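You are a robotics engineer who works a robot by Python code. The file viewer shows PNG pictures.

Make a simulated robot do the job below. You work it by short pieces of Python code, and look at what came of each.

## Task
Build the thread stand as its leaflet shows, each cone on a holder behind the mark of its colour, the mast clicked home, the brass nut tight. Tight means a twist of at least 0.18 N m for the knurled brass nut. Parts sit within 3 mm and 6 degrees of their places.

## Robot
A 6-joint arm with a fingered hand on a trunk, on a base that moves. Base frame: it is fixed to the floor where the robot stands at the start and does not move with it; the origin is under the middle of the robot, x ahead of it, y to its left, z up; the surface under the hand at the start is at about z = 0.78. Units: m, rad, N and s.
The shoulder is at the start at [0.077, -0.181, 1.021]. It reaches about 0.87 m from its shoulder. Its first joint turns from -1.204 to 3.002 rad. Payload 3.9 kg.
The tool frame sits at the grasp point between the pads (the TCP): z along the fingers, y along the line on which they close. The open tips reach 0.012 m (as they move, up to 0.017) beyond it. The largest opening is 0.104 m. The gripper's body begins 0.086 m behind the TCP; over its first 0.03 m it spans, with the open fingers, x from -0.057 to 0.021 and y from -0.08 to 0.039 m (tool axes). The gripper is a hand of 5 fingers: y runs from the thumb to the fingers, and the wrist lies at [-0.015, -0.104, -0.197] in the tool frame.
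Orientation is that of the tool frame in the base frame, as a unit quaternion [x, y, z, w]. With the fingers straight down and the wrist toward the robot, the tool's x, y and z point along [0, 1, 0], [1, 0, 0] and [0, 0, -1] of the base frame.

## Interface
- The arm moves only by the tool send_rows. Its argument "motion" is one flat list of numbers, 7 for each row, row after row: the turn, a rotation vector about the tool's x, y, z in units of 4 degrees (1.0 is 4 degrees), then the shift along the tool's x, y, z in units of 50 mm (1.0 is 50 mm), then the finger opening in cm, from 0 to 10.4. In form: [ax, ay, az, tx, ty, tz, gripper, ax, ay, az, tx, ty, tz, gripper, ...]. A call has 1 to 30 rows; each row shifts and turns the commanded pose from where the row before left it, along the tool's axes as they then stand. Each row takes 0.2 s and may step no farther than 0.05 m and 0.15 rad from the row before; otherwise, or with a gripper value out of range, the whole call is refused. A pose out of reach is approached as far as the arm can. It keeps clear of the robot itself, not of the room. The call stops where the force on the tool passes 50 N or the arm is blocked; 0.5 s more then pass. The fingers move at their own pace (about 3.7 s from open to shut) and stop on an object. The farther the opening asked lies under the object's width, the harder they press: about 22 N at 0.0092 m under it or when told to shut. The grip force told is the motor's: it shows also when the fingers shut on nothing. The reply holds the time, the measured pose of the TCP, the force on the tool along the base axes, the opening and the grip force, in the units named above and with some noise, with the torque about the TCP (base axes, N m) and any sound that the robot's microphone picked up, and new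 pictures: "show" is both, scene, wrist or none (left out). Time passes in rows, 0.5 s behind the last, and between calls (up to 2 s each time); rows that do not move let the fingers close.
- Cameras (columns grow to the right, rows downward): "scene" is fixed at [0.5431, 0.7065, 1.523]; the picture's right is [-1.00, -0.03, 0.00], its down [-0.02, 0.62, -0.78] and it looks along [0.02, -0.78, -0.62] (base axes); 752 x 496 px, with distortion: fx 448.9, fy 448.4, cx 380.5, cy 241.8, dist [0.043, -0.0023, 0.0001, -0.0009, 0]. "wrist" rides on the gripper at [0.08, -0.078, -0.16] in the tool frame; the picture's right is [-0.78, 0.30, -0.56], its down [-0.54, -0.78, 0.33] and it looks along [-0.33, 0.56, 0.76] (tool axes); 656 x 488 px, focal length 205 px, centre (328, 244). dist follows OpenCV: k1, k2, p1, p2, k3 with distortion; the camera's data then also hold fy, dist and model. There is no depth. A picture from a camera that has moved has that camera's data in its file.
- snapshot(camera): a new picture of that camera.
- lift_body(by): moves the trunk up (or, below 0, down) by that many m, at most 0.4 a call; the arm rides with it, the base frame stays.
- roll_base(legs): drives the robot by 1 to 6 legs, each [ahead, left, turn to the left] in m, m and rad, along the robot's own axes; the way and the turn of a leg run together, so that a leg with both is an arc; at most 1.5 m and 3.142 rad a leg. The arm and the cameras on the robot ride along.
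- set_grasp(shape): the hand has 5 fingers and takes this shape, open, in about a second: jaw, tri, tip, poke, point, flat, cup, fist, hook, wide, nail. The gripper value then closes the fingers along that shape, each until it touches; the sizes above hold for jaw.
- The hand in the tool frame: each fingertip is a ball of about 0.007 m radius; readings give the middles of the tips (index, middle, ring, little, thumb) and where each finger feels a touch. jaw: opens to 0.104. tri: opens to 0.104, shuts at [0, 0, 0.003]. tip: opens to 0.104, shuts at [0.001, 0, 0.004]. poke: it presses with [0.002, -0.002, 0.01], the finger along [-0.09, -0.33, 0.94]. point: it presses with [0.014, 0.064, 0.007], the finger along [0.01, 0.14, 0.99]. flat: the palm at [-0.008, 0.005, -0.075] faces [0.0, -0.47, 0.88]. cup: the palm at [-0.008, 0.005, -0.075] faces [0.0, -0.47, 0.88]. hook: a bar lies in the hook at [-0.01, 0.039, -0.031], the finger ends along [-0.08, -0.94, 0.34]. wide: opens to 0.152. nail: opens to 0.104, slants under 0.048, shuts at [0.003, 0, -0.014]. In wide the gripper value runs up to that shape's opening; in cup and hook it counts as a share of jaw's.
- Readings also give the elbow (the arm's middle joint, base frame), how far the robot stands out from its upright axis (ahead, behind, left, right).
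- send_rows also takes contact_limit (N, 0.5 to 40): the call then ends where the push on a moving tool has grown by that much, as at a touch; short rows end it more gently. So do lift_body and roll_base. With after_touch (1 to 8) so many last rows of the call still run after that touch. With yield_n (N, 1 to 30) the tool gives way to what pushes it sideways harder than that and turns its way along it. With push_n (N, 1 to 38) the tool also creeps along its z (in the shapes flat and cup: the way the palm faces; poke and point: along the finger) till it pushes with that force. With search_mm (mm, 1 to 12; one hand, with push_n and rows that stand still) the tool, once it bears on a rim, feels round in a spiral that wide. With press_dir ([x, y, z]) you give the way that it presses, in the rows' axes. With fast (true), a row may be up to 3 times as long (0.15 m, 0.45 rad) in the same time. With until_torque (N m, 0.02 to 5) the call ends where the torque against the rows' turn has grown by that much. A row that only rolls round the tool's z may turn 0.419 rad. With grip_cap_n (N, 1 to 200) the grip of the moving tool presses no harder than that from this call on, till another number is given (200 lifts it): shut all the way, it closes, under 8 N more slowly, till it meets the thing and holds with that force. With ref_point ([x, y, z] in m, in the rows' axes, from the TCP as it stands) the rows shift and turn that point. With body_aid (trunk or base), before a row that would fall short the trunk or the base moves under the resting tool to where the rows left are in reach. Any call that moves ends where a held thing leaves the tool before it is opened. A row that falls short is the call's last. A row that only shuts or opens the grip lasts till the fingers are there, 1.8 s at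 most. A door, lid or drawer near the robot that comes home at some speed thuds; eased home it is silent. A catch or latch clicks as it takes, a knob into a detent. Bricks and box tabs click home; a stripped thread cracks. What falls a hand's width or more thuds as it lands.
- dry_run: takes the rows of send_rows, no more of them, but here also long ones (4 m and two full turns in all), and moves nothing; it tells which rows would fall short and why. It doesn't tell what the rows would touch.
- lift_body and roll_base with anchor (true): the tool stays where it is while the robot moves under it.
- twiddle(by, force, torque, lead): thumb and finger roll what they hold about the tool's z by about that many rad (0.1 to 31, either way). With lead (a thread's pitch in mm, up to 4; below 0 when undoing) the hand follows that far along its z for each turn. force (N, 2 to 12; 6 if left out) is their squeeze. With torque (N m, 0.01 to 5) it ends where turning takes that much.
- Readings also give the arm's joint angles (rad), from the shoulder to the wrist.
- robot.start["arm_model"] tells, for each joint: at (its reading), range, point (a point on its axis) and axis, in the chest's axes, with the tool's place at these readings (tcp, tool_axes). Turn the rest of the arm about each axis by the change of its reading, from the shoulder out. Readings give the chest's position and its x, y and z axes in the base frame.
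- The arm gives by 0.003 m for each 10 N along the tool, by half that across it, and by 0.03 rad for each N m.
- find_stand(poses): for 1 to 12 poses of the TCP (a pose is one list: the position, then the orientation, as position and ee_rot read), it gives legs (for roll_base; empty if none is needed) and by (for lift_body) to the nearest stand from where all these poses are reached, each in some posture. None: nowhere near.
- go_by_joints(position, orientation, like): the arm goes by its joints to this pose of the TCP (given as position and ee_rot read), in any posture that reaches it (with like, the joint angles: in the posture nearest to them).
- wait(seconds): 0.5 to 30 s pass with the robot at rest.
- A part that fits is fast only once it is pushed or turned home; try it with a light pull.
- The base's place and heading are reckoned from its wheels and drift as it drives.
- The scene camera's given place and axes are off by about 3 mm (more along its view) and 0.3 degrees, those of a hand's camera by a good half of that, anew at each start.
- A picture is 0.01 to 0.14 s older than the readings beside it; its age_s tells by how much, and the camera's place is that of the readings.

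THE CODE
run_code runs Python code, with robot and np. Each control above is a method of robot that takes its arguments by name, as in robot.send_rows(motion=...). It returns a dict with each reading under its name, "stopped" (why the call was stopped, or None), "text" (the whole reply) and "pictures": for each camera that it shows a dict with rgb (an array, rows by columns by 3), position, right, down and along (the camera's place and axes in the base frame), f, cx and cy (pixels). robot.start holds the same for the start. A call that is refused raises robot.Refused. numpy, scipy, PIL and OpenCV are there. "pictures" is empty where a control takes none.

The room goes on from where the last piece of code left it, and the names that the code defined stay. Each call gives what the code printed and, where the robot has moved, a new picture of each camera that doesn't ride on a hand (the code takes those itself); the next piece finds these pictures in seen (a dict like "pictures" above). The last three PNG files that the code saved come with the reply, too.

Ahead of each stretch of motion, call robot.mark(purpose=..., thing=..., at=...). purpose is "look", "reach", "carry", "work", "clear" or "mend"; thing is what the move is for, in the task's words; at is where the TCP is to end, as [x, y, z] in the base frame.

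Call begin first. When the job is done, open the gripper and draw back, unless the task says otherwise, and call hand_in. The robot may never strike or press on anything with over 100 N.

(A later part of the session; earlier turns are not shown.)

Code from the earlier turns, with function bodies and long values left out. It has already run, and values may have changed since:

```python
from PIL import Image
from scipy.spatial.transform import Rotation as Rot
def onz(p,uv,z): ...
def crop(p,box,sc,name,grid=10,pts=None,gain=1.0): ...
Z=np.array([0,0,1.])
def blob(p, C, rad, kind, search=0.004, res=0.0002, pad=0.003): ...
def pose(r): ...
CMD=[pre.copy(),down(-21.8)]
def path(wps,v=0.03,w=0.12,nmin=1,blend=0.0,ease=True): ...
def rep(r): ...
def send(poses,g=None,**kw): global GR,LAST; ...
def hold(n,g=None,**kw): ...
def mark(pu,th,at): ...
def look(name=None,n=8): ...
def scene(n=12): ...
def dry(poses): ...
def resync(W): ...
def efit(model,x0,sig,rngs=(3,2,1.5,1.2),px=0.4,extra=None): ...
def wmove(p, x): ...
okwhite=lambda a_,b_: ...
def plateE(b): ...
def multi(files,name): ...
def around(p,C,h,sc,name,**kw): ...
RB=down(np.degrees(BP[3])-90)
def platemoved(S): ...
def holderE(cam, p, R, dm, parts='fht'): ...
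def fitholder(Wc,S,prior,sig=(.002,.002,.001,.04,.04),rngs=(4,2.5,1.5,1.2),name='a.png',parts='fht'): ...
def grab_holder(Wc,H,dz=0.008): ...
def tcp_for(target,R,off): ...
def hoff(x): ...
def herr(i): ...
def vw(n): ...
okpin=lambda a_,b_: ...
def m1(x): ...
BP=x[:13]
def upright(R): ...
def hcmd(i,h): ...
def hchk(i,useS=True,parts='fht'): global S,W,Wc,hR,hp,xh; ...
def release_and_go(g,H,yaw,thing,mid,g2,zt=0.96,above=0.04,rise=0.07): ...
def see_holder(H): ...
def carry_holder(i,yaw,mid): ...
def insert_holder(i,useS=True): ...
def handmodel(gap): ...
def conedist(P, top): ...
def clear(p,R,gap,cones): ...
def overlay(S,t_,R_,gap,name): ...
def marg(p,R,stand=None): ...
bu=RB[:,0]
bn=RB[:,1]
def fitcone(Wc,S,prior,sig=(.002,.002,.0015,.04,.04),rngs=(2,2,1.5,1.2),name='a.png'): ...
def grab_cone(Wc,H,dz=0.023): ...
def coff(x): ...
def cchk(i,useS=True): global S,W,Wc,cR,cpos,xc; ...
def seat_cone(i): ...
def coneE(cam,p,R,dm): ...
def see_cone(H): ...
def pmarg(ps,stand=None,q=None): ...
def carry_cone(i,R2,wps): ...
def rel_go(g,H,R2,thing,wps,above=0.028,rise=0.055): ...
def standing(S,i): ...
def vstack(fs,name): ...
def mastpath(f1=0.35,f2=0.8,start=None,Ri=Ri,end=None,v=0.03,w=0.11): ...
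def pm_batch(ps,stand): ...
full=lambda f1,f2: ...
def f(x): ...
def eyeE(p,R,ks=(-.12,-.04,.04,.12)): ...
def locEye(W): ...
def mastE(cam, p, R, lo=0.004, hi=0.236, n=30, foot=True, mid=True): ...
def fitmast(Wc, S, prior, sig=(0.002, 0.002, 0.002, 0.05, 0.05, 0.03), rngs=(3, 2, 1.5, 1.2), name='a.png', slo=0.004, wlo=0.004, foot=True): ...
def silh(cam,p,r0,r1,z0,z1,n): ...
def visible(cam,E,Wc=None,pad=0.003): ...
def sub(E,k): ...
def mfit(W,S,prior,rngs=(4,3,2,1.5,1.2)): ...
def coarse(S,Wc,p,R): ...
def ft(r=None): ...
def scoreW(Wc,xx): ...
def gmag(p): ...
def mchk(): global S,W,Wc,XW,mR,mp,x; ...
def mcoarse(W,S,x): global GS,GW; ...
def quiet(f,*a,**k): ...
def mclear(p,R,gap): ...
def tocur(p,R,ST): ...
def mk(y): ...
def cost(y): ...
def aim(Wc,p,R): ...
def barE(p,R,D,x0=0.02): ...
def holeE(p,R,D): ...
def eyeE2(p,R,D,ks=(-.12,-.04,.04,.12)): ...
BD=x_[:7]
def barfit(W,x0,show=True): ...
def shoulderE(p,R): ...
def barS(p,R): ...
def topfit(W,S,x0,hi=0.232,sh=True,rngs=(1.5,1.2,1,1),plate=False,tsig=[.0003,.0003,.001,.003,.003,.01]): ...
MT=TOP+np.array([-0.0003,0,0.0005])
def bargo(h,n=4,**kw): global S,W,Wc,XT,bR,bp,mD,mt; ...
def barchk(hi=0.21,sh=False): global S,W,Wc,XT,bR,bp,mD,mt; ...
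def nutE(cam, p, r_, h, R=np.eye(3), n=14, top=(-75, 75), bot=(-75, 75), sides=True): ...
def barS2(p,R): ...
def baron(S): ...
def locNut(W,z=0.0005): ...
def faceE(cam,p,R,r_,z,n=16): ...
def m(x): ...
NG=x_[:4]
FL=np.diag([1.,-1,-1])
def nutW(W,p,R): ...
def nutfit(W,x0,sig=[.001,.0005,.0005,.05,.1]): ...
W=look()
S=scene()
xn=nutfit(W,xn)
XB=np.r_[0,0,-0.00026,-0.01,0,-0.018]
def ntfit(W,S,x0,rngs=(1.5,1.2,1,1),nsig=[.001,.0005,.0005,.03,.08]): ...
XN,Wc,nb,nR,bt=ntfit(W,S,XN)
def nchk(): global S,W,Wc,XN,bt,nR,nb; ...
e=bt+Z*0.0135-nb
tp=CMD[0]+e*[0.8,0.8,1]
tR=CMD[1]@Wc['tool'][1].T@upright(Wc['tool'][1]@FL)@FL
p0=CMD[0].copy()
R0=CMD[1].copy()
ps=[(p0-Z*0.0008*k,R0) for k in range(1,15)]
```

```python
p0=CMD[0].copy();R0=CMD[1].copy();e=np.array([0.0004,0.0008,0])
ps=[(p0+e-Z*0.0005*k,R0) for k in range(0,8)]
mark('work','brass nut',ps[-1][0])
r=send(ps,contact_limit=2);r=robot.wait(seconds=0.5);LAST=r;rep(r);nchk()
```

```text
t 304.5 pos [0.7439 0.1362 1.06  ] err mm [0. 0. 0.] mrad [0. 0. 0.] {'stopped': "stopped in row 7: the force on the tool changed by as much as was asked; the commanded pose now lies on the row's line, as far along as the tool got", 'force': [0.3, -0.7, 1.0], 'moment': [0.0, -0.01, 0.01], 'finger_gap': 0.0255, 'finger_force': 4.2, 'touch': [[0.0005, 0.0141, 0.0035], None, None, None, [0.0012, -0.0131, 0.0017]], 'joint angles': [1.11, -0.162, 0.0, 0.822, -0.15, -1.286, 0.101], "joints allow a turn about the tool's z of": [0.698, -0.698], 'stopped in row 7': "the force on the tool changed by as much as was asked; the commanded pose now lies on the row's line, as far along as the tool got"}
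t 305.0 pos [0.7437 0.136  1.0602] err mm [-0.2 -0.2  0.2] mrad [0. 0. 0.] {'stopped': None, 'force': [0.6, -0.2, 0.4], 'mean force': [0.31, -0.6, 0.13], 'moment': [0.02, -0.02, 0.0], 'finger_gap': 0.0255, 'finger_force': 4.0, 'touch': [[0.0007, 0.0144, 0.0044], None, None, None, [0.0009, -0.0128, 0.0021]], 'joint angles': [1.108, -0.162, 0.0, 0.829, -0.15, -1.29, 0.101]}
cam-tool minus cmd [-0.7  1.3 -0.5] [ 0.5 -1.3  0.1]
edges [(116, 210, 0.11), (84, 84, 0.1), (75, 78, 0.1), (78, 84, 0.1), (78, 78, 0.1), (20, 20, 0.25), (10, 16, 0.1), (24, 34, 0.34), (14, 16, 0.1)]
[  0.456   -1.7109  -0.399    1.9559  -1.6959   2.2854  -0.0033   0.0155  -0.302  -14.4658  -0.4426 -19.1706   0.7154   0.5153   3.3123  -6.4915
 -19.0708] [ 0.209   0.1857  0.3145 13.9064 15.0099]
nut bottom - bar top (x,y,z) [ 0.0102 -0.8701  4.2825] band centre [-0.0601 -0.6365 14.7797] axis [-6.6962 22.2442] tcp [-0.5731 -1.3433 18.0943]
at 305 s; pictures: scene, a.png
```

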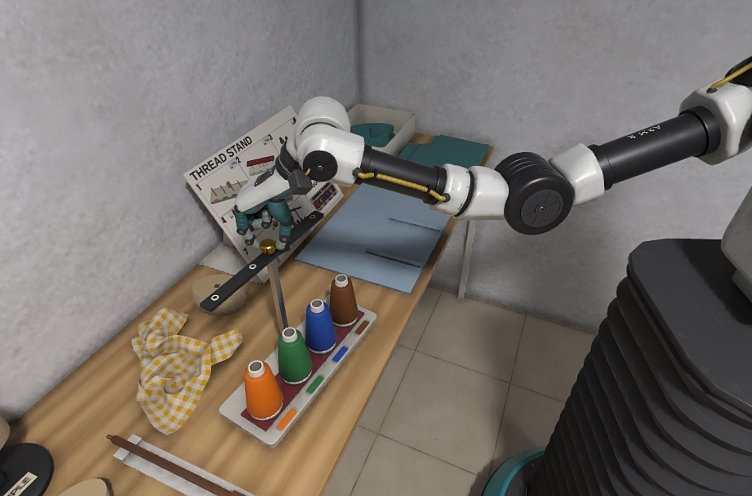

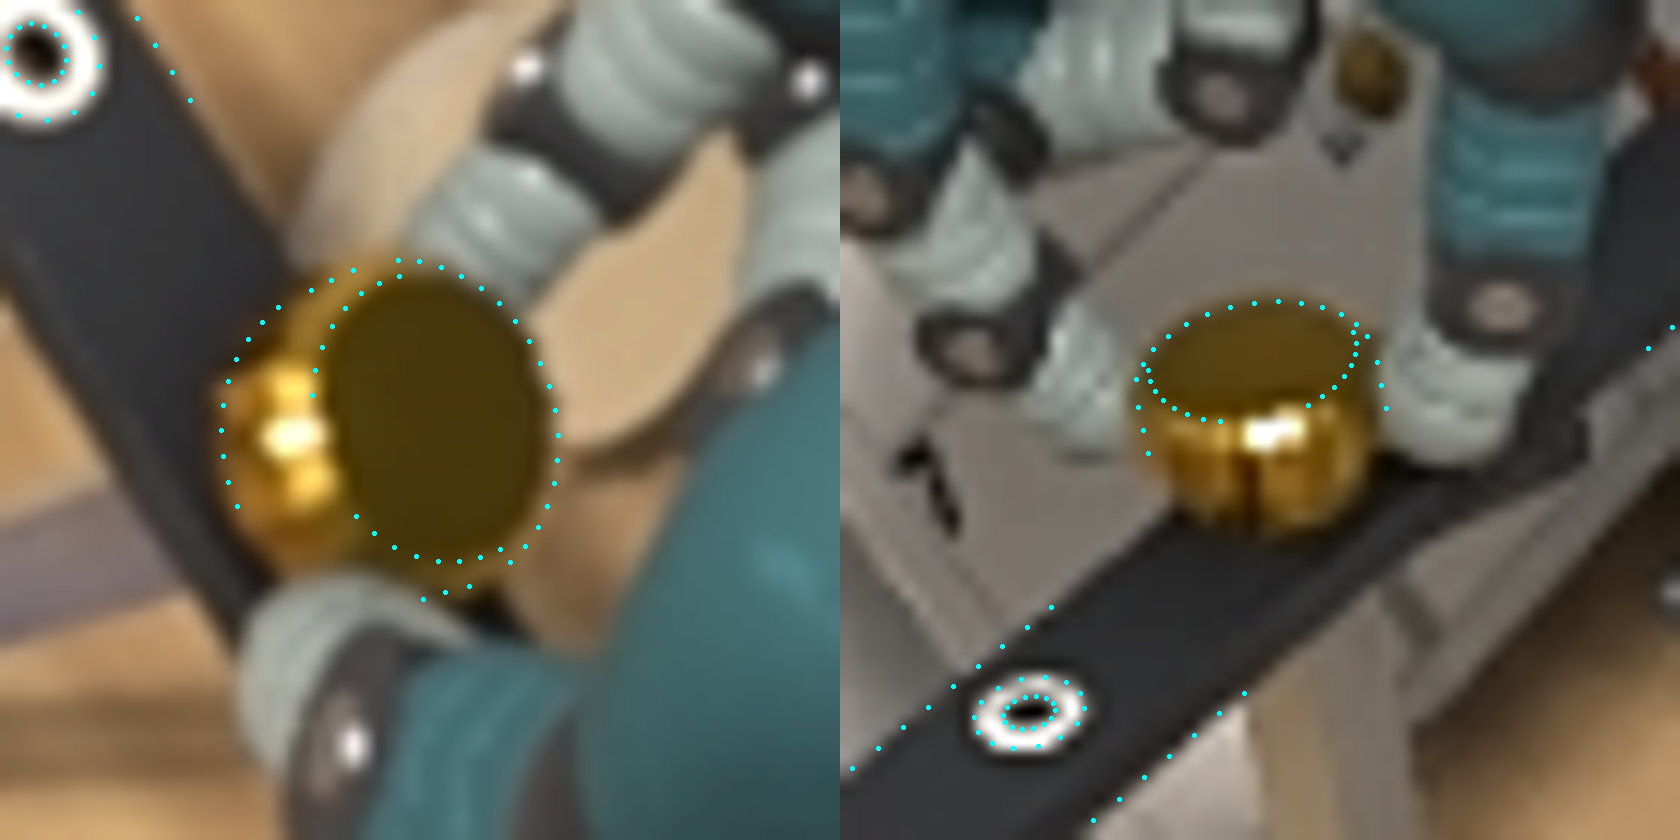

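```python
mark('work','brass nut',CMD[0]-Z*0.0013)
r=robot.twiddle(by=6.28,force=6,torque=0.22,lead=1.25);LAST=r;print(r['text']);CMD[:]=pose(r);GR=round(r['finger_gap']*100,2);nchk()
```

```text
time_s: 323.6
position: [0.7434, 0.1354, 1.0592]
ee_rot: [0.706, 0.708, -0.005, -0.003]
force: [0.1, 0.3, -0.6]
moment: [-0.01, 0.0, 0.0]
finger_gap: 0.0324
finger_force: 0.1
shape: tip
fingertips: [[0.0054, 0.0224, 0.0045], [-0.0076, -0.0038, -0.0474], [-0.0251, -0.0066, -0.055], [-0.036, -0.008, -0.0623], [-0.0059, -0.0226, 0.0024]]
joint angles: [1.115, -0.161, 0.0, 0.813, -0.147, -1.29, 0.101]
elbow: [0.34, 0.15, 1.1798]
trunk travel left (down, up): [-0.401, 0.056]
robot x, y, heading: [0.023, 0.2834, -0.012]
stands out: [0.769, 0.326, 0.284, 0.293]
chest position: [-0.001, 0.2821, 1.2981]
chest axes: [[0.9999, -0.0111, -0.0116], [0.0111, 0.9999, 0.0015], [0.0116, -0.0017, 0.9999]]
fingers rolled: 6.266
strokes: 9
cam-tool minus cmd [ 1.5  2.1 -1.7] [ 0.9 -0.9  0.1]
edges [(118, 210, 0.1), (84, 84, 0.1), (76, 78, 0.19), (79, 84, 0.1), (78, 78, 0.1), (18, 20, 0.26), (12, 16, 0.1), (26, 34, 0.2), (16, 16, 0.11)]
[ -1.581   -1.8555   0.2662  -0.4843  -1.4776   1.6559   0.0581  -0.0429  -0.2828 -13.5227  -0.2733 -19.2124   0.9156   0.7574   3.1506   1.3302
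 -12.7558] [ 0.2004  0.1809  0.3134 12.7156 14.7511]
nut bottom - bar top (x,y,z) [-0.2926 -0.7137  3.043 ] band centre [-0.1857 -0.5539 13.5413] axis [10.182  15.2144] tcp [-0.9108 -1.4653 16.7007]
at 324 s; pictures: scene, a.png
```

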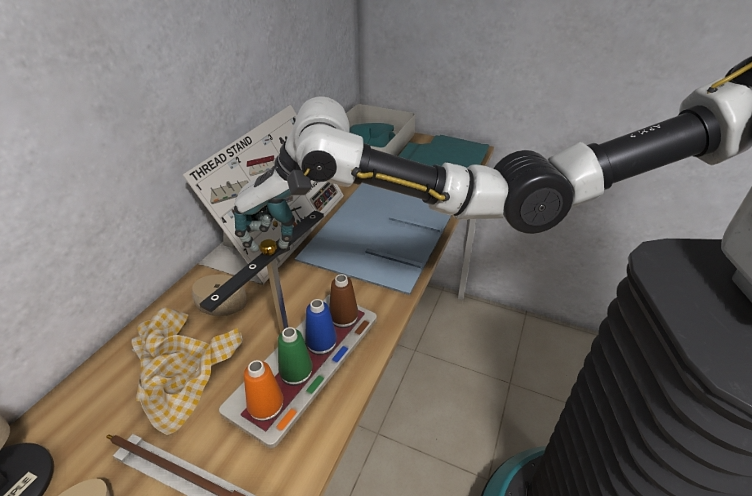

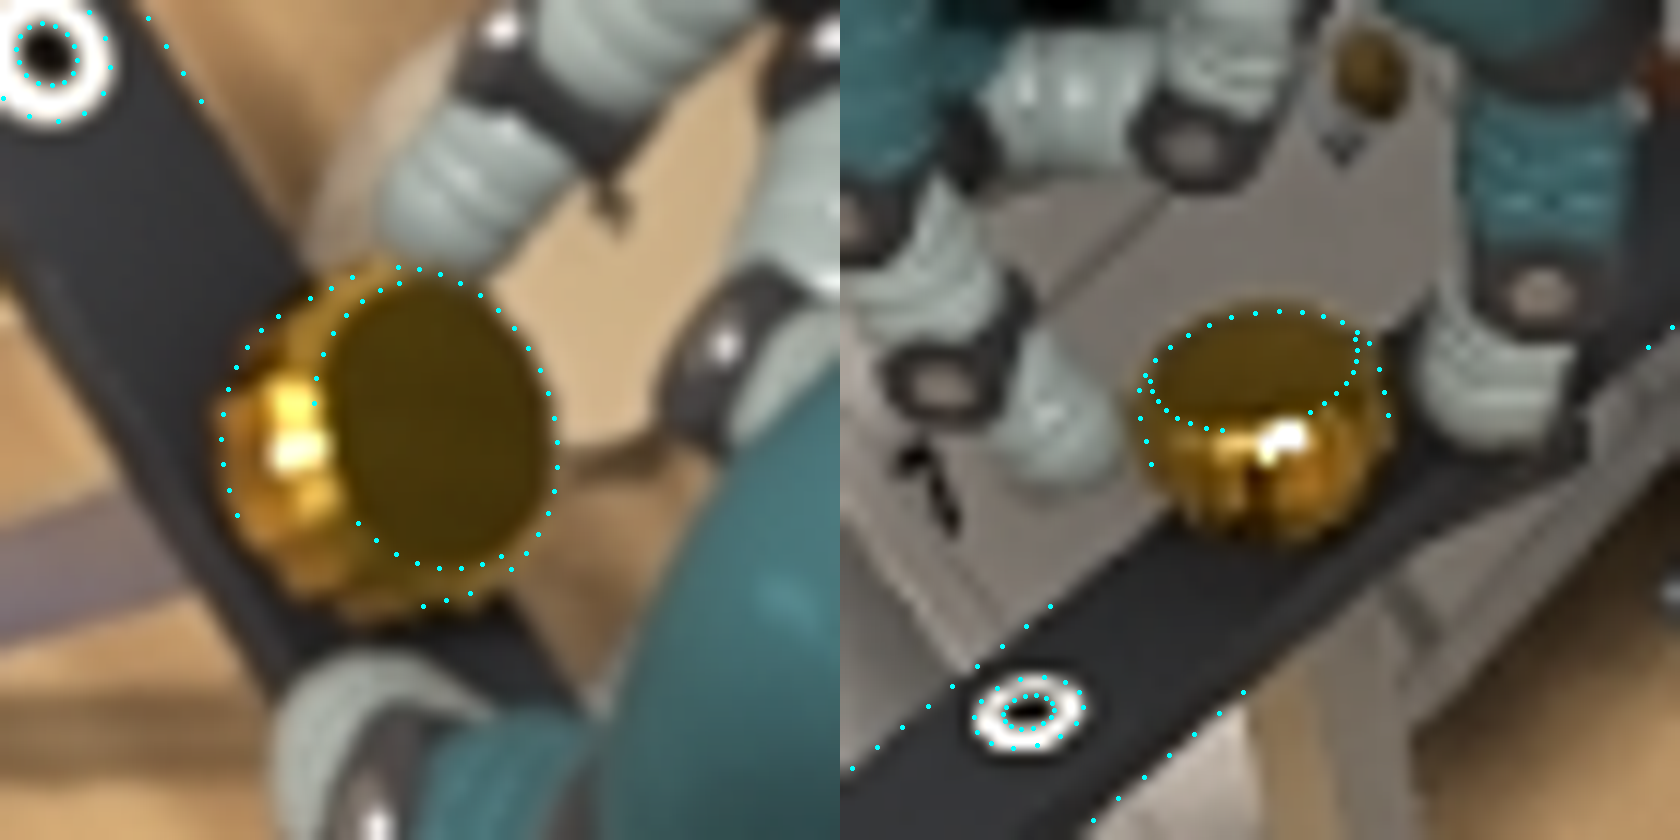

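```python
mark('work','brass nut',CMD[0]-Z*0.003)
r=hold(1,GR,grip_cap_n=200)
r=robot.twiddle(by=19,force=6,torque=0.25,lead=1.25);LAST=r;print(r['text']);CMD[:]=pose(r);GR=round(r['finger_gap']*100,2);nchk();platemoved(S)
```

```text
t 323.9 pos [0.7434 0.1354 1.0594] err mm [0.  0.  0.2] mrad [0. 0. 0.] {'stopped': None, 'force': [0.1, -0.1, -0.6], 'mean force': [0.04, -0.13, 0.29], 'moment': [-0.01, -0.01, -0.01], 'finger_gap': 0.0309, 'finger_force': 0.0, 'joint angles': [1.115, -0.161, 0.0, 0.813, -0.147, -1.29, 0.101], "joints allow a turn about the tool's z of": [0.698, -0.698]}
time_s: 398.2
position: [0.7374, 0.1372, 1.0547]
ee_rot: [0.82, 0.573, -0.004, 0.002]
force: [-0.1, 0.3, 1.0]
mean force: [-0.81, -0.85, -0.54]
moment: [0.02, 0.01, 0.03]
finger_gap: 0.0344
finger_force: 0.1
shape: tip
fingertips: [[0.0003, 0.0245, 0.0041], [-0.0084, -0.0041, -0.0476], [-0.0251, -0.0075, -0.0586], [-0.036, -0.0082, -0.0633], [-0.0002, -0.025, 0.0029]]
joint angles: [1.091, -0.223, 0.0, 0.782, -0.422, -1.304, 0.496]
elbow: [0.335, 0.1736, 1.1743]
trunk travel left (down, up): [-0.401, 0.056]
robot x, y, heading: [0.0231, 0.2835, -0.012]
stands out: [0.765, 0.326, 0.284, 0.293]
chest position: [-0.001, 0.2824, 1.2981]
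chest axes: [[0.9999, -0.011, -0.0115], [0.011, 0.9999, 0.0014], [0.0115, -0.0015, 0.9999]]
fingers rolled: 17.034
strokes: 26
cam-tool minus cmd [ 0.  -0.9 -1.7] [ 1.8 -1.1  0.8]
Traceback (most recent call last):
  File "code127", line 3, in nchk
    W=look();S=scene();XN,Wc,nb,nR,bt=ntfit(W,S,np.r_[-0.0005,-0.0005,0.0003,0,0,0.003,XB[:3],XN[9:12],XN[12:]])
                                      ~~~~~^^^^^^^^^^^^^^^^^^^^^^^^^^^^^^^^^^^^^^^^^^^^^^^^^^^^^^^^^^^^^^^^^^^^^
  File "code126", line 10, in ntfit
    x,sd=efit(m,x0,[.003,.003,.003,.002,.002,.005]+[.0002,.0002,.0003,.01,.01,.03]+nsig,rngs);print(x*1000,sd[12:]*1000)
         ~~~~^^^^^^^^^^^^^^^^^^^^^^^^^^^^^^^^^^^^^^^^^^^^^^^^^^^^^^^^^^^^^^^^^^^^^^^^^^^^^^^^
  File "code24", line 32, in efit
    s=least_squares(f,(x-x0)/sig+1e-3,diff_step=None);x=x0+s.x*sig
  File "code24", line 29, in f
    r_=((proj(m[0],m[1][0])-e_)*n).sum(1)[g]/px;out.append(np.sign(r_)*np.sqrt(np.log1p(r_**2)))
         ~~~~~~~~~~~~~~~~~~^~~
ValueError: operands could not be broadcast together with shapes (33,2) (34,2)
at 398 s; pictures: scene
```

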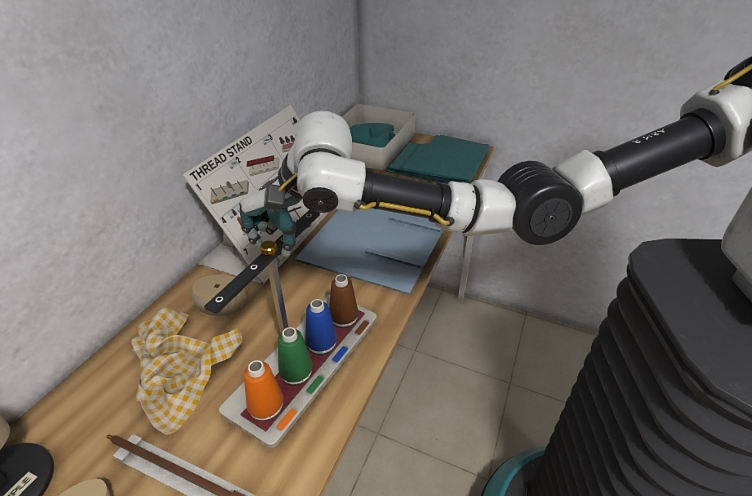

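```python
print({k:v for k,v in r.items() if k not in('pictures','text')})
platemoved(S)
def baron(S,yaw=0.0,ks=(.04,.12),full=False):
    def un(x): return MT+Z*0.0085+x[:3],RB@Rot.from_rotvec(x[3:6]).as_matrix()
    def m(x): return [(S,eyeE2(*un(x),BD,ks),None),(S,(barS2 if full else barS)(*un(x)),None)]
    x,sd=efit(m,[0,0,-0.0003,-0.01,0,yaw],[.0005,.0005,.0005,.02,.03,.03],(2,1.5,1.2,1,1));print('bar on mast',x*1000,sd*1000)
    around(S,MT,80,7,'b.png',grid=0,gain=1.3,pts=np.concatenate([k[1][0] for k in m(x)]));return x
e_=onz(S,(219,298.5),1.0417);print(e_,(e_-MT)@RB)
d_=(np.ravel(e_)-MT)@RB;xbo=baron(S,np.arctan2(d_[1],d_[0]))
Image.fromarray(W['rgb']).resize((1312,976)).save('c.png');around(W,MT+Z*0.02,45,10,'a.png',grid=0,gain=1.4)
```

```text
{'stopped': None, 'time_s': 398.2, 'position': [0.7374, 0.1372, 1.0547], 'ee_rot': [0.82, 0.573, -0.004, 0.002], 'force': [-0.1, 0.3, 1.0], 'mean force': [-0.81, -0.85, -0.54], 'moment': [0.02, 0.01, 0.03], 'finger_gap': 0.0344, 'finger_force': 0.1, 'shape': 'tip', 'fingertips': [[0.0003, 0.0245, 0.0041], [-0.0084, -0.0041, -0.0476], [-0.0251, -0.0075, -0.0586], [-0.036, -0.0082, -0.0633], [-0.0002, -0.025, 0.0029]], 'joint angles': [1.091, -0.223, 0.0, 0.782, -0.422, -1.304, 0.496], 'elbow': [0.335, 0.1736, 1.1743], 'trunk travel left (down, up)': [-0.401, 0.056], 'robot x, y, heading': [0.0231, 0.2835, -0.012], 'stands out': [0.765, 0.326, 0.284, 0.293], 'chest position': [-0.001, 0.2824, 1.2981], 'chest axes': [[0.9999, -0.011, -0.0115], [0.011, 0.9999, 0.0014], [0.0115, -0.0015, 0.9999]], 'fingers rolled': 17.034, 'strokes': 26}
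edges [(143, 210, 0.11)]
plate moved [0.3022 0.5306 0.1375] [0.1094 0.1323 1.0534]
[0.7938 0.2453 1.0417] [ 0.1186 -0.0102 -0.0082]
edges [(56, 56, 0.1), (77, 78, 0.1)]
bar on mast [ -0.0268   0.0451  -0.2896 -23.7534   4.7076 -89.2519] [ 0.2319  0.4018  0.3366 12.3864  4.6702  4.0684]
at 398 s; pictures: b.png, c.png, a.png
```

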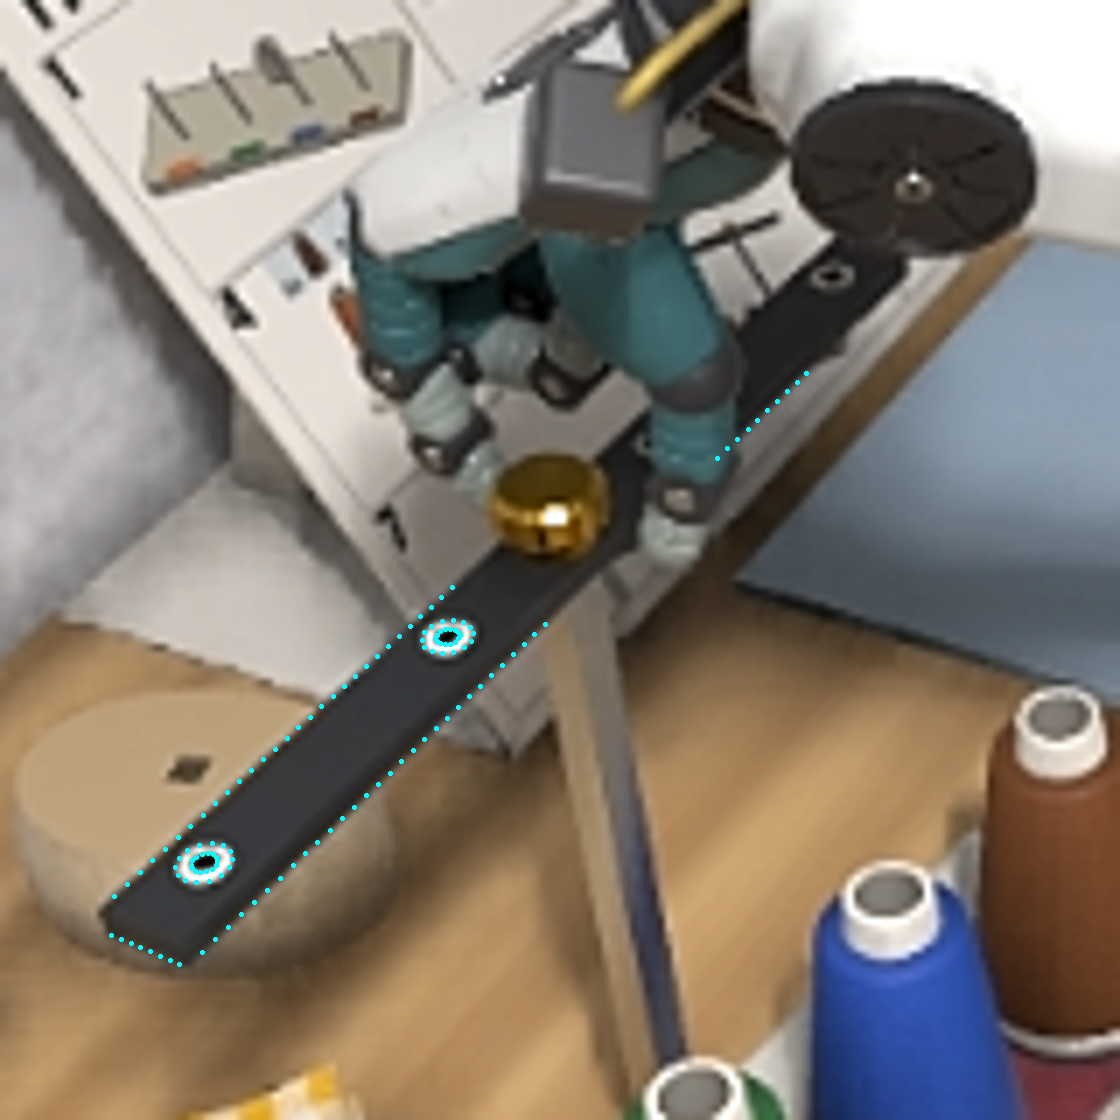

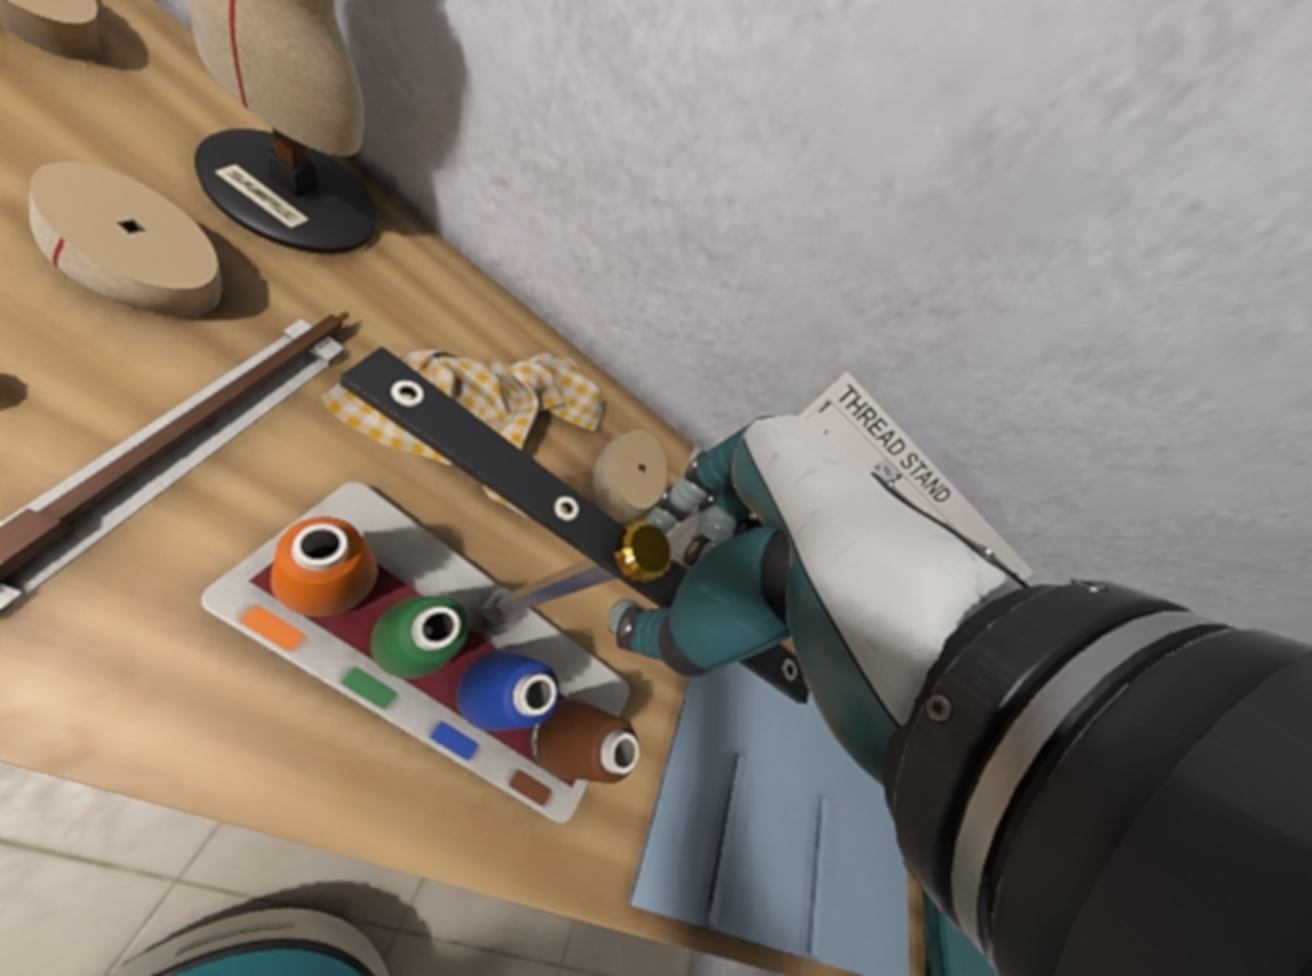

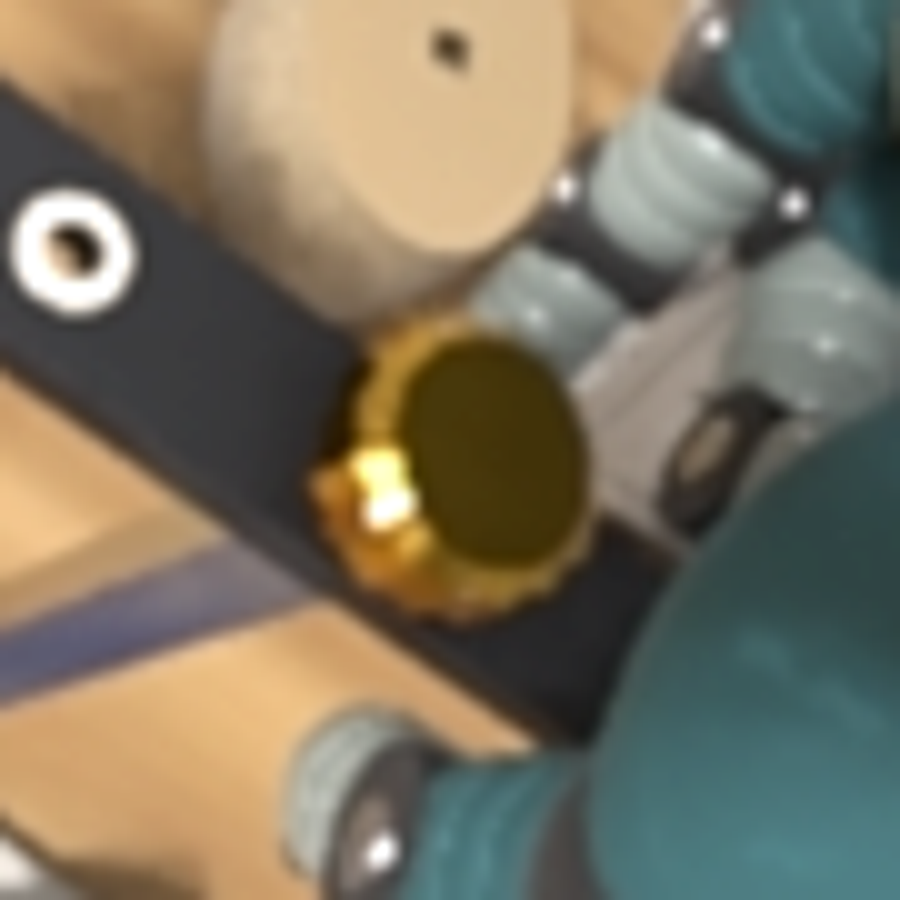

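```python
def nutW(W,p,R):
    E=nutE(W,p,NG[0],NG[1],R,n=18);k=np.ones(len(E[0]),bool);k[27:36]=False
    return [(W,sub(E,k),None,'rgb'),(W,faceE(W,p,R,NG[2],NG[3]),None)]
def nchk(yaw=None,h=None):
    global W,S,XN,Wc,nb,nR,bt
    W=look();S=scene();w0=np.r_[-0.0008,-0.001,0.0002,0,0,0.002];t_,R_=wmove(W,w0)['tool']
    c_=np.r_[MT[:2]+[-0.0001,-0.0005],(nb[2] if h is None else bt[2]+h)+0.0105]
    XN,Wc,nb,nR,bt=ntfit(W,S,np.r_[w0,XB[:3],XN[9:11],XN[11] if yaw is None else yaw,(c_-t_)@R_,0,0],rngs=(2,1.5,1.2,1,1),nsig=[.002,.002,.002,.02,.02])
nchk(-0.089,0.001)
```

```text
cam-tool minus cmd [ 0.  -0.9 -1.7] [ 1.8 -1.1  0.8]
edges [(124, 210, 0.1), (51, 84, 0.19), (72, 78, 0.3), (79, 84, 0.1), (77, 78, 0.1), (18, 20, 0.2), (15, 16, 0.21), (28, 33, 0.39), (16, 16, 0.1)]
[  0.3929  -1.7324  -1.9647  -0.3583   3.8117   3.4363   0.0319  -0.1153  -0.1529  -8.3598   0.0057 -88.4168   2.183    5.8681   0.6174   7.2283
 -11.9723] [ 0.3171  0.3479  0.5885 11.8071 12.2423]
nut bottom - bar top (x,y,z) [-0.3197 -2.6414 -1.2901] band centre [-0.1326 -2.481   9.207 ] axis [17.8195 15.2752] tcp [-6.3889 -2.5358  9.8683]
at 398 s; pictures: a.png
```

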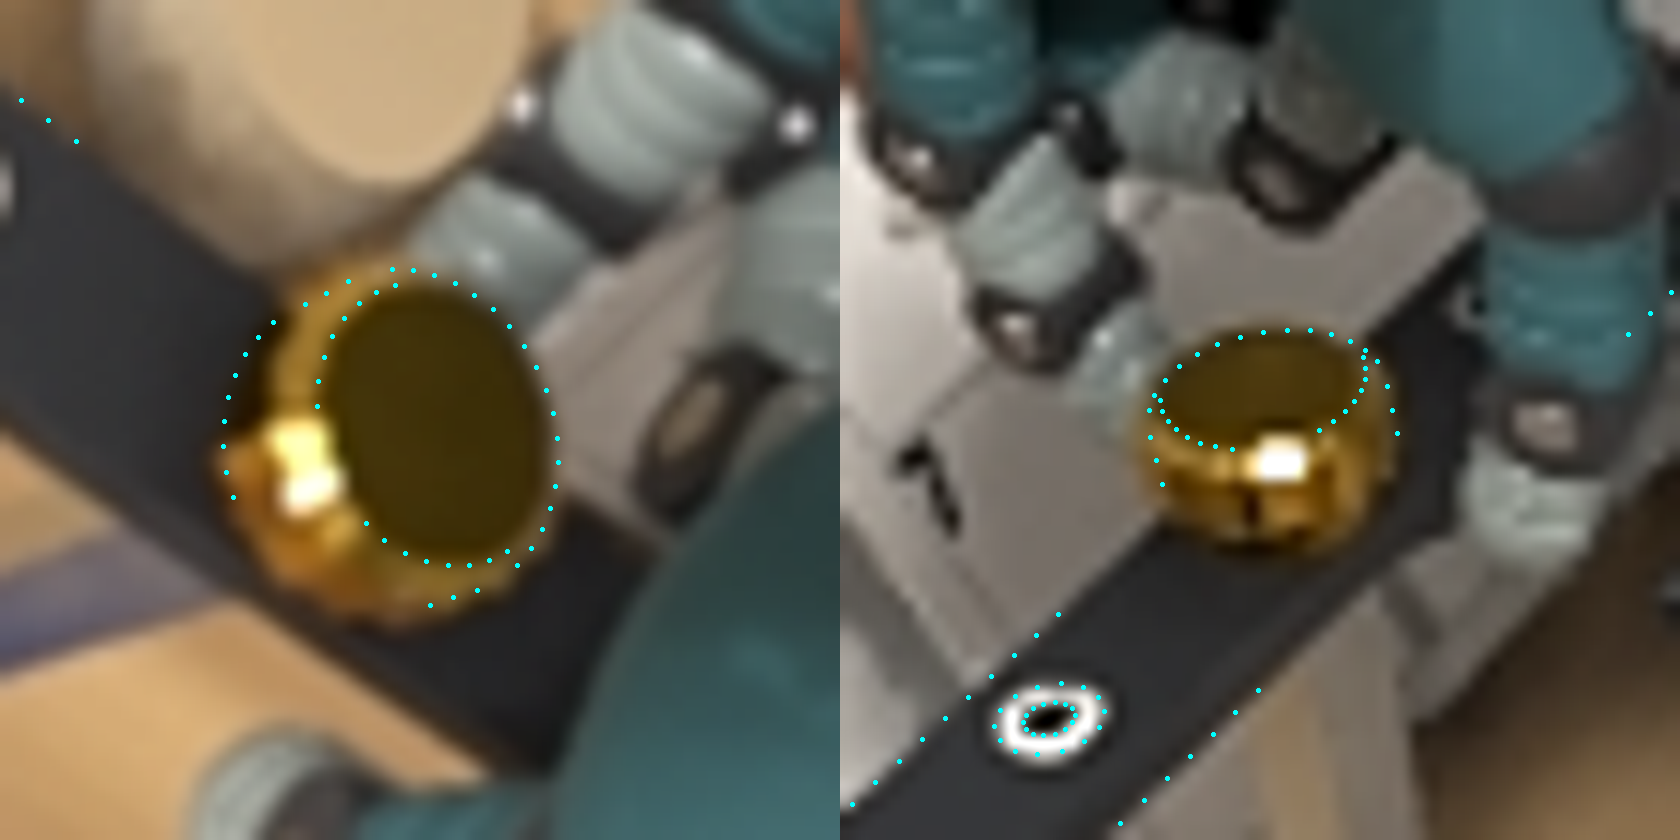

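```python
def nchk(yaw=None,h=None):
    global W,S,XN,Wc,nb,nR,bt
    W=look();S=scene();yaw=XN[11] if yaw is None else yaw;bR_=RB@Rot.from_rotvec([0,0,yaw]).as_matrix()
    E=[MT+Z*0.0082+bR_[:,0]*k for k in(.04,.12)];w0=np.r_[0,0,0.0,0,0,0.002]
    w0[:2]=np.mean([(e_-blob(W,e_,(0.003,0.006),'ring',0.007)[0])[:2] for e_ in E],0);t_,R_=wmove(W,w0)['tool']
    c_=np.r_[MT[:2]+[-0.0001,-0.0005],(nb[2] if h is None else bt[2]+h)+0.0105]
    XN,Wc,nb,nR,bt=ntfit(W,S,np.r_[w0,XB[:3],-0.013,0,yaw,(c_-t_)@R_,0,0],rngs=(1.5,1.2,1,1),nsig=[.002,.002,.002,.02,.02])
nchk(-0.089,0.0005)
```

```text
cam-tool minus cmd [ 0.  -0.9 -1.7] [ 1.8 -1.1  0.8]
edges [(124, 210, 0.1), (82, 84, 0.19), (76, 78, 0.1), (79, 84, 0.1), (77, 78, 0.1), (18, 20, 0.3), (14, 16, 0.11), (28, 33, 0.3), (16, 16, 0.1)]
[  0.3324   0.5907  -0.1794  -1.2359  -0.9888   3.4612   0.0399  -0.2158  -0.287  -15.7476   0.6991 -88.2444   2.0789   5.6527   0.4817  11.6797
 -20.4178] [ 0.2903  0.3169  0.5259 11.8683 12.0799]
nut bottom - bar top (x,y,z) [-0.6384 -0.4189  0.7976] band centre [-0.4277 -0.1819 11.2928] axis [20.0728 22.5723] tcp [-6.4494 -0.2127 11.7877]
at 398 s; pictures: a.png
```

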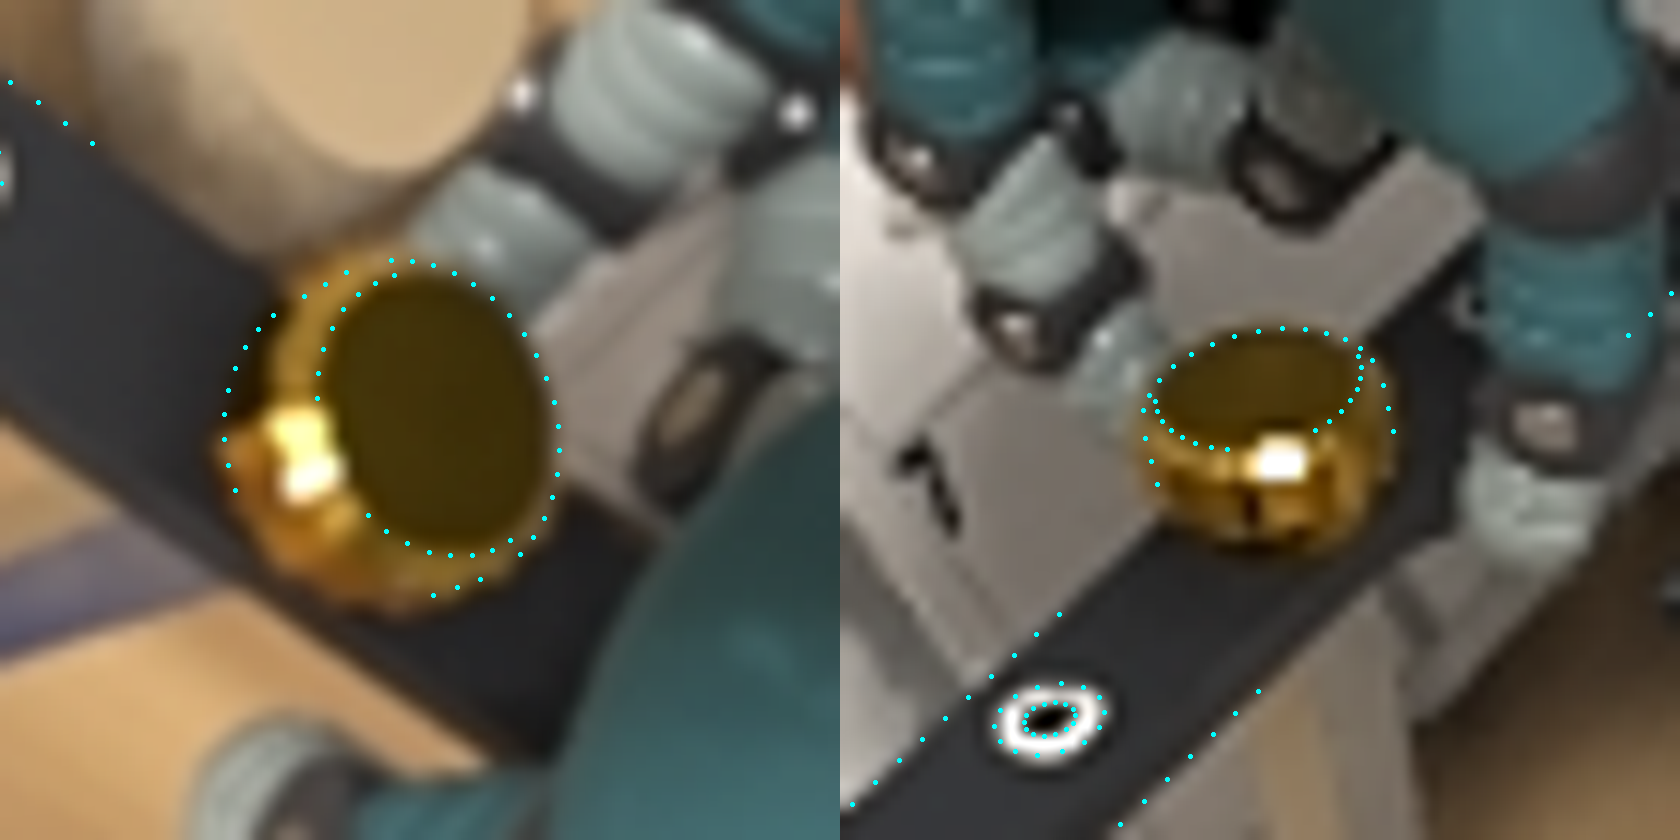

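```python
resync(W);off=CMD[0]-Wc['tool'][0]+np.array([0.001,-0.001,0]);R0=CMD[1].copy();print(off)
P=lambda u,n,z: bt+bu*u+bn*n+Z*z+off
ps=path([(P(-0.008,0.0005,0.014),R0),(P(-0.045,0.004,0.014),R0),(P(-0.082,0.0065,0.0),R0)],v=0.012,blend=0.004)
print(pmarg(ps),dry(ps));assert dry(ps)=='ok'
mark('mend','guide bar',ps[-1][0])
r=send(ps,4.0);print(r['fingertips'])
def bchk(yaw):
    global W,S,Wc
    W=look();S=scene();xb_=baron(S,yaw);bR_=RB@Rot.from_rotvec([0,0,xb_[5]]).as_matrix();bp_=MT+Z*0.0082
    w0=np.r_[0,0,0.0,0,0,0.002];w0[:2]=np.mean([(e_-blob(W,e_,(0.003,0.006),'ring',0.007)[0])[:2] for e_ in [bp_+bR_[:,0]*k for k in(.04,.12)]],0)
    x,sd=efit(lambda x:[(wmove(W,x),eyeE2(bp_,bR_,BD,(-.04,.04,.12)),None),(wmove(W,x),plateE(BP),okwhite)],w0,[.002,.002,.002,.002,.002,.005],(1.5,1.2,1));Wc=wmove(W,x)
    print('tcp',(Wc['tool'][0]-bt)@RB*1000,'tips',(Wc['tool'][0]+np.array(LAST['fingertips'])[[0,4]]@Wc['tool'][1].T-bt)@RB*1000)
    crop(W,(170,150,420,370),5,'a.png',grid=0,gain=1.3);return xb_
xbo=bchk(-0.089)
```

```text
[ 0.0007 -0.0012  0.001 ]
(array([30, 32, 34, 37, 39, 41, 43, 45, 47]), np.float64(0.05), array([ 0.962 , -0.0915,  1.0304, -0.2961, -1.3831,  0.3598])) ok
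t 400.5 pos [0.7101 0.0592 1.0411] err mm [ 0.  -2.2 -1. ] mrad [-0.9  0.5 -0.4] {'stopped': None, 'force': [-0.1, -0.3, 0.4], 'moment': [0.02, -0.02, 0.0], 'finger_gap': 0.0382, 'finger_force': 0.0, 'joint angles': [0.958, -0.098, 0.0, 1.04, -0.307, -1.391, 0.36], "joints allow a turn about the tool's z of": [0.873, -1.222]}
[[0.0, 0.0274, 0.0035], [-0.0094, -0.0045, -0.0475], [-0.0259, -0.0068, -0.0566], [-0.0373, -0.0079, -0.0619], [0.0006, -0.0283, 0.0032]]
cam-tool minus cmd [ 1.1  0.2 -2.2] [0.7 1.8 2. ]
edges [(56, 56, 0.11), (78, 78, 0.09)]
bar on mast [ -0.0343  -0.0361  -0.1853 -23.1003   3.2081 -88.2759] [ 0.2318  0.4026  0.3365 12.3999  4.7154  4.0887]
edges [(75, 84, 0.21), (119, 210, 0.1)]
tcp [-83.2495   8.9367   0.8132] tips [[-78.6472  35.9467   4.3186]
 [-87.456  -19.0556   4.0113]]
at 400 s; pictures: scene, b.png, a.png
```

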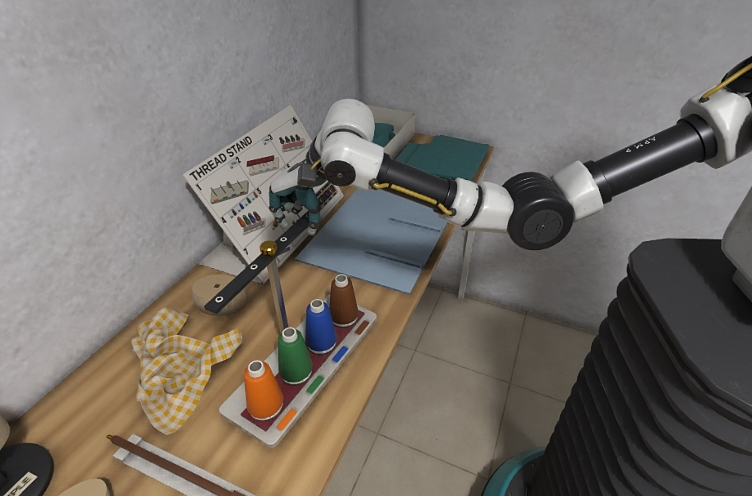

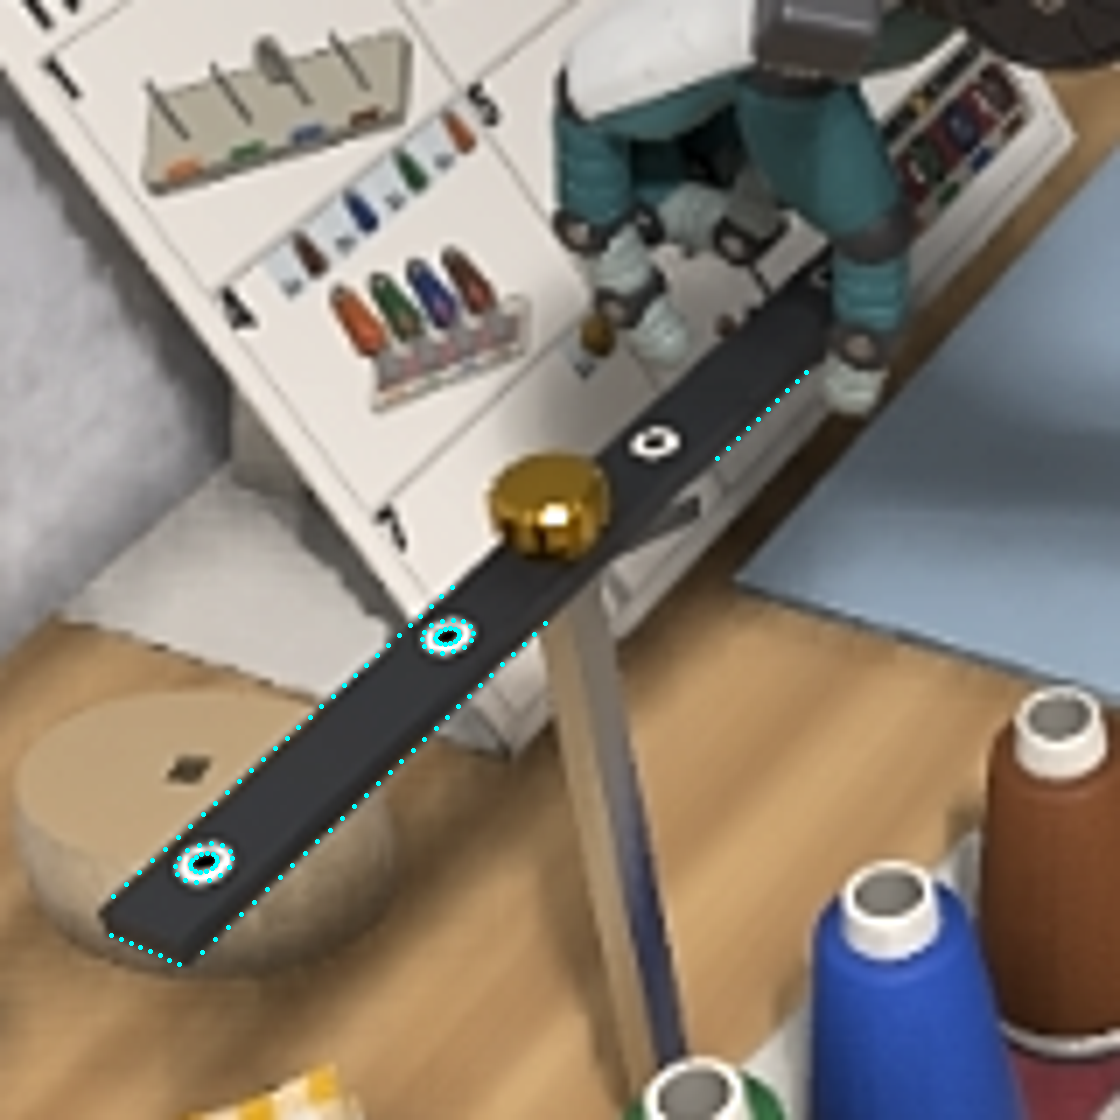

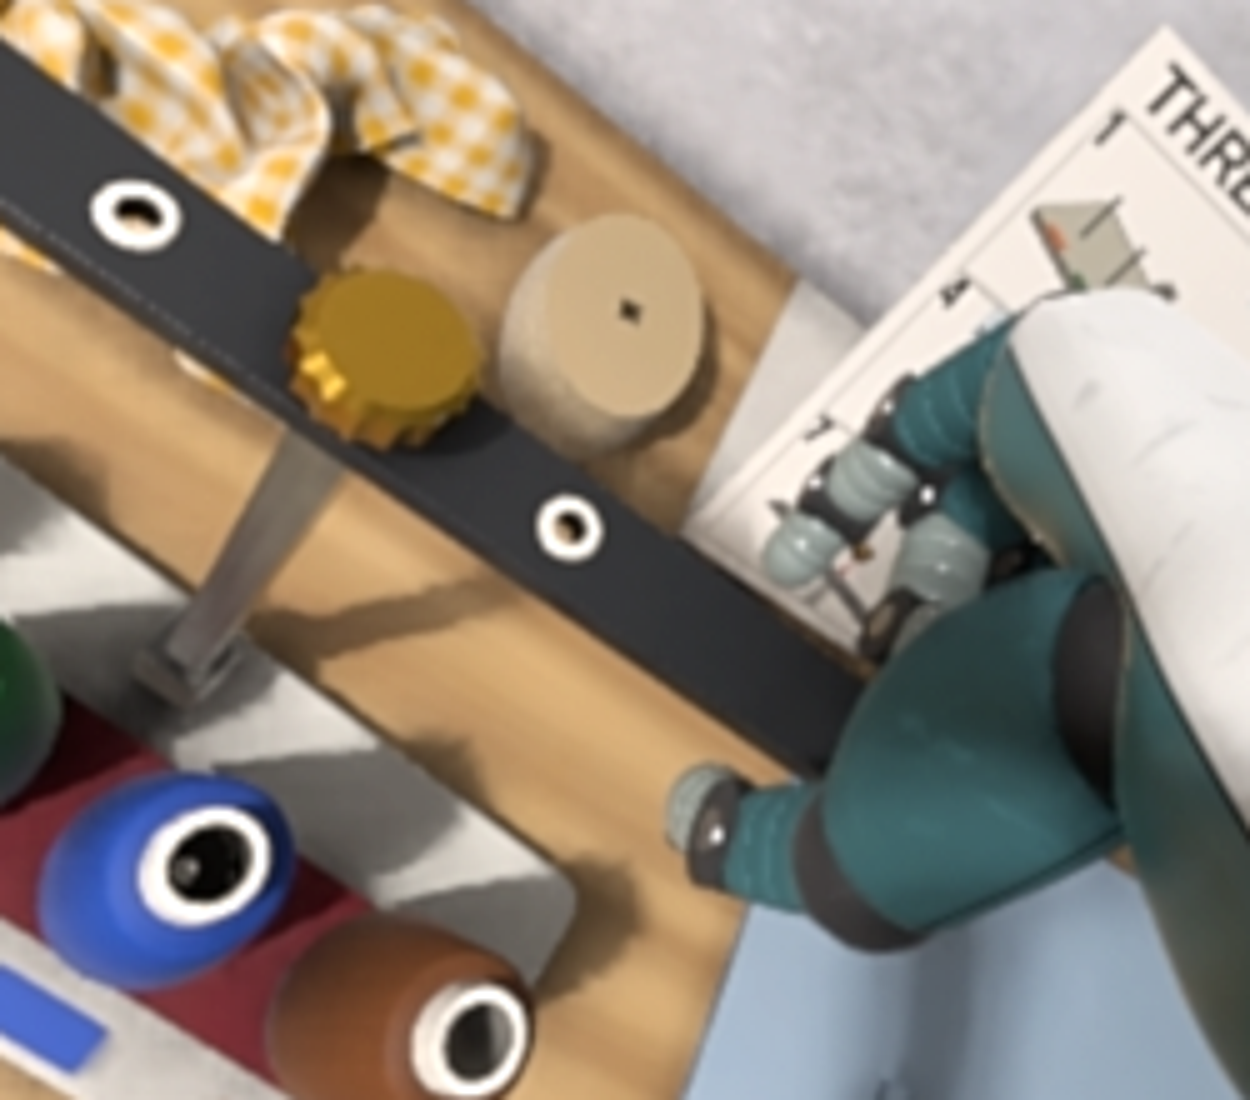

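```python
Wn0=Wc;p0=CMD[0].copy()
ps=[(p0-bn*d_*0.001,R0) for d_ in (3,6.5,9.5,11,12.3,13.6,14.9,16,17,17.7)]
mark('mend','guide bar',ps[-1][0])
r=send(ps,contact_limit=2.5);S=scene()
best=max((blob(S,MT+Z*0.0082+(RB@Rot.from_rotvec([0,0,a_]).as_matrix())[:,0]*0.12,(0.003,0.006),'ring',0.001)[2],a_) for a_ in np.arange(-0.1,0.1,0.008));print(best)
xbo=bchk(best[1])
```

```text
t 403.0 pos [0.6954 0.0688 1.041 ] err mm [0. 0. 0.] mrad [0. 0. 0.] {'stopped': "stopped in row 10: the force on the tool changed by as much as was asked; the commanded pose now lies on the row's line, as far along as the tool got", 'force': [2.7, -2.4, 0.9], 'moment': [-0.04, -0.01, -0.01], 'finger_gap': 0.0399, 'finger_force': 0.0, 'touch': [[-0.0002, 0.0243, 0.004], None, None, None, None], 'joint angles': [0.908, -0.122, 0.0, 1.14, -0.33, -1.438, 0.351], "joints allow a turn about the tool's z of": [1.047, -1.396], 'stopped in row 10': "the force on the tool changed by as much as was asked; the commanded pose now lies on the row's line, as far along as the tool got"}
(np.float32(0.94705695), np.float64(-0.05999999999999997))
cam-tool minus cmd [ 0.4  1.3 -1. ] [ 0.1 -1.2 -0.4]
edges [(56, 56, 0.1), (78, 78, 0.09)]
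bar on mast [ -0.2364   0.0236  -0.3259 -25.1193   4.19   -68.3939] [ 0.2321  0.4014  0.3355 12.2635  4.8384  4.2644]
edges [(78, 84, 0.13), (116, 210, 0.1)]
tcp [-82.6163  -7.7835   0.8178] tips [[-77.814   21.0173   4.3324]
 [-86.8238 -35.7766   4.0073]]
at 403 s; pictures: scene, b.png, a.png
```

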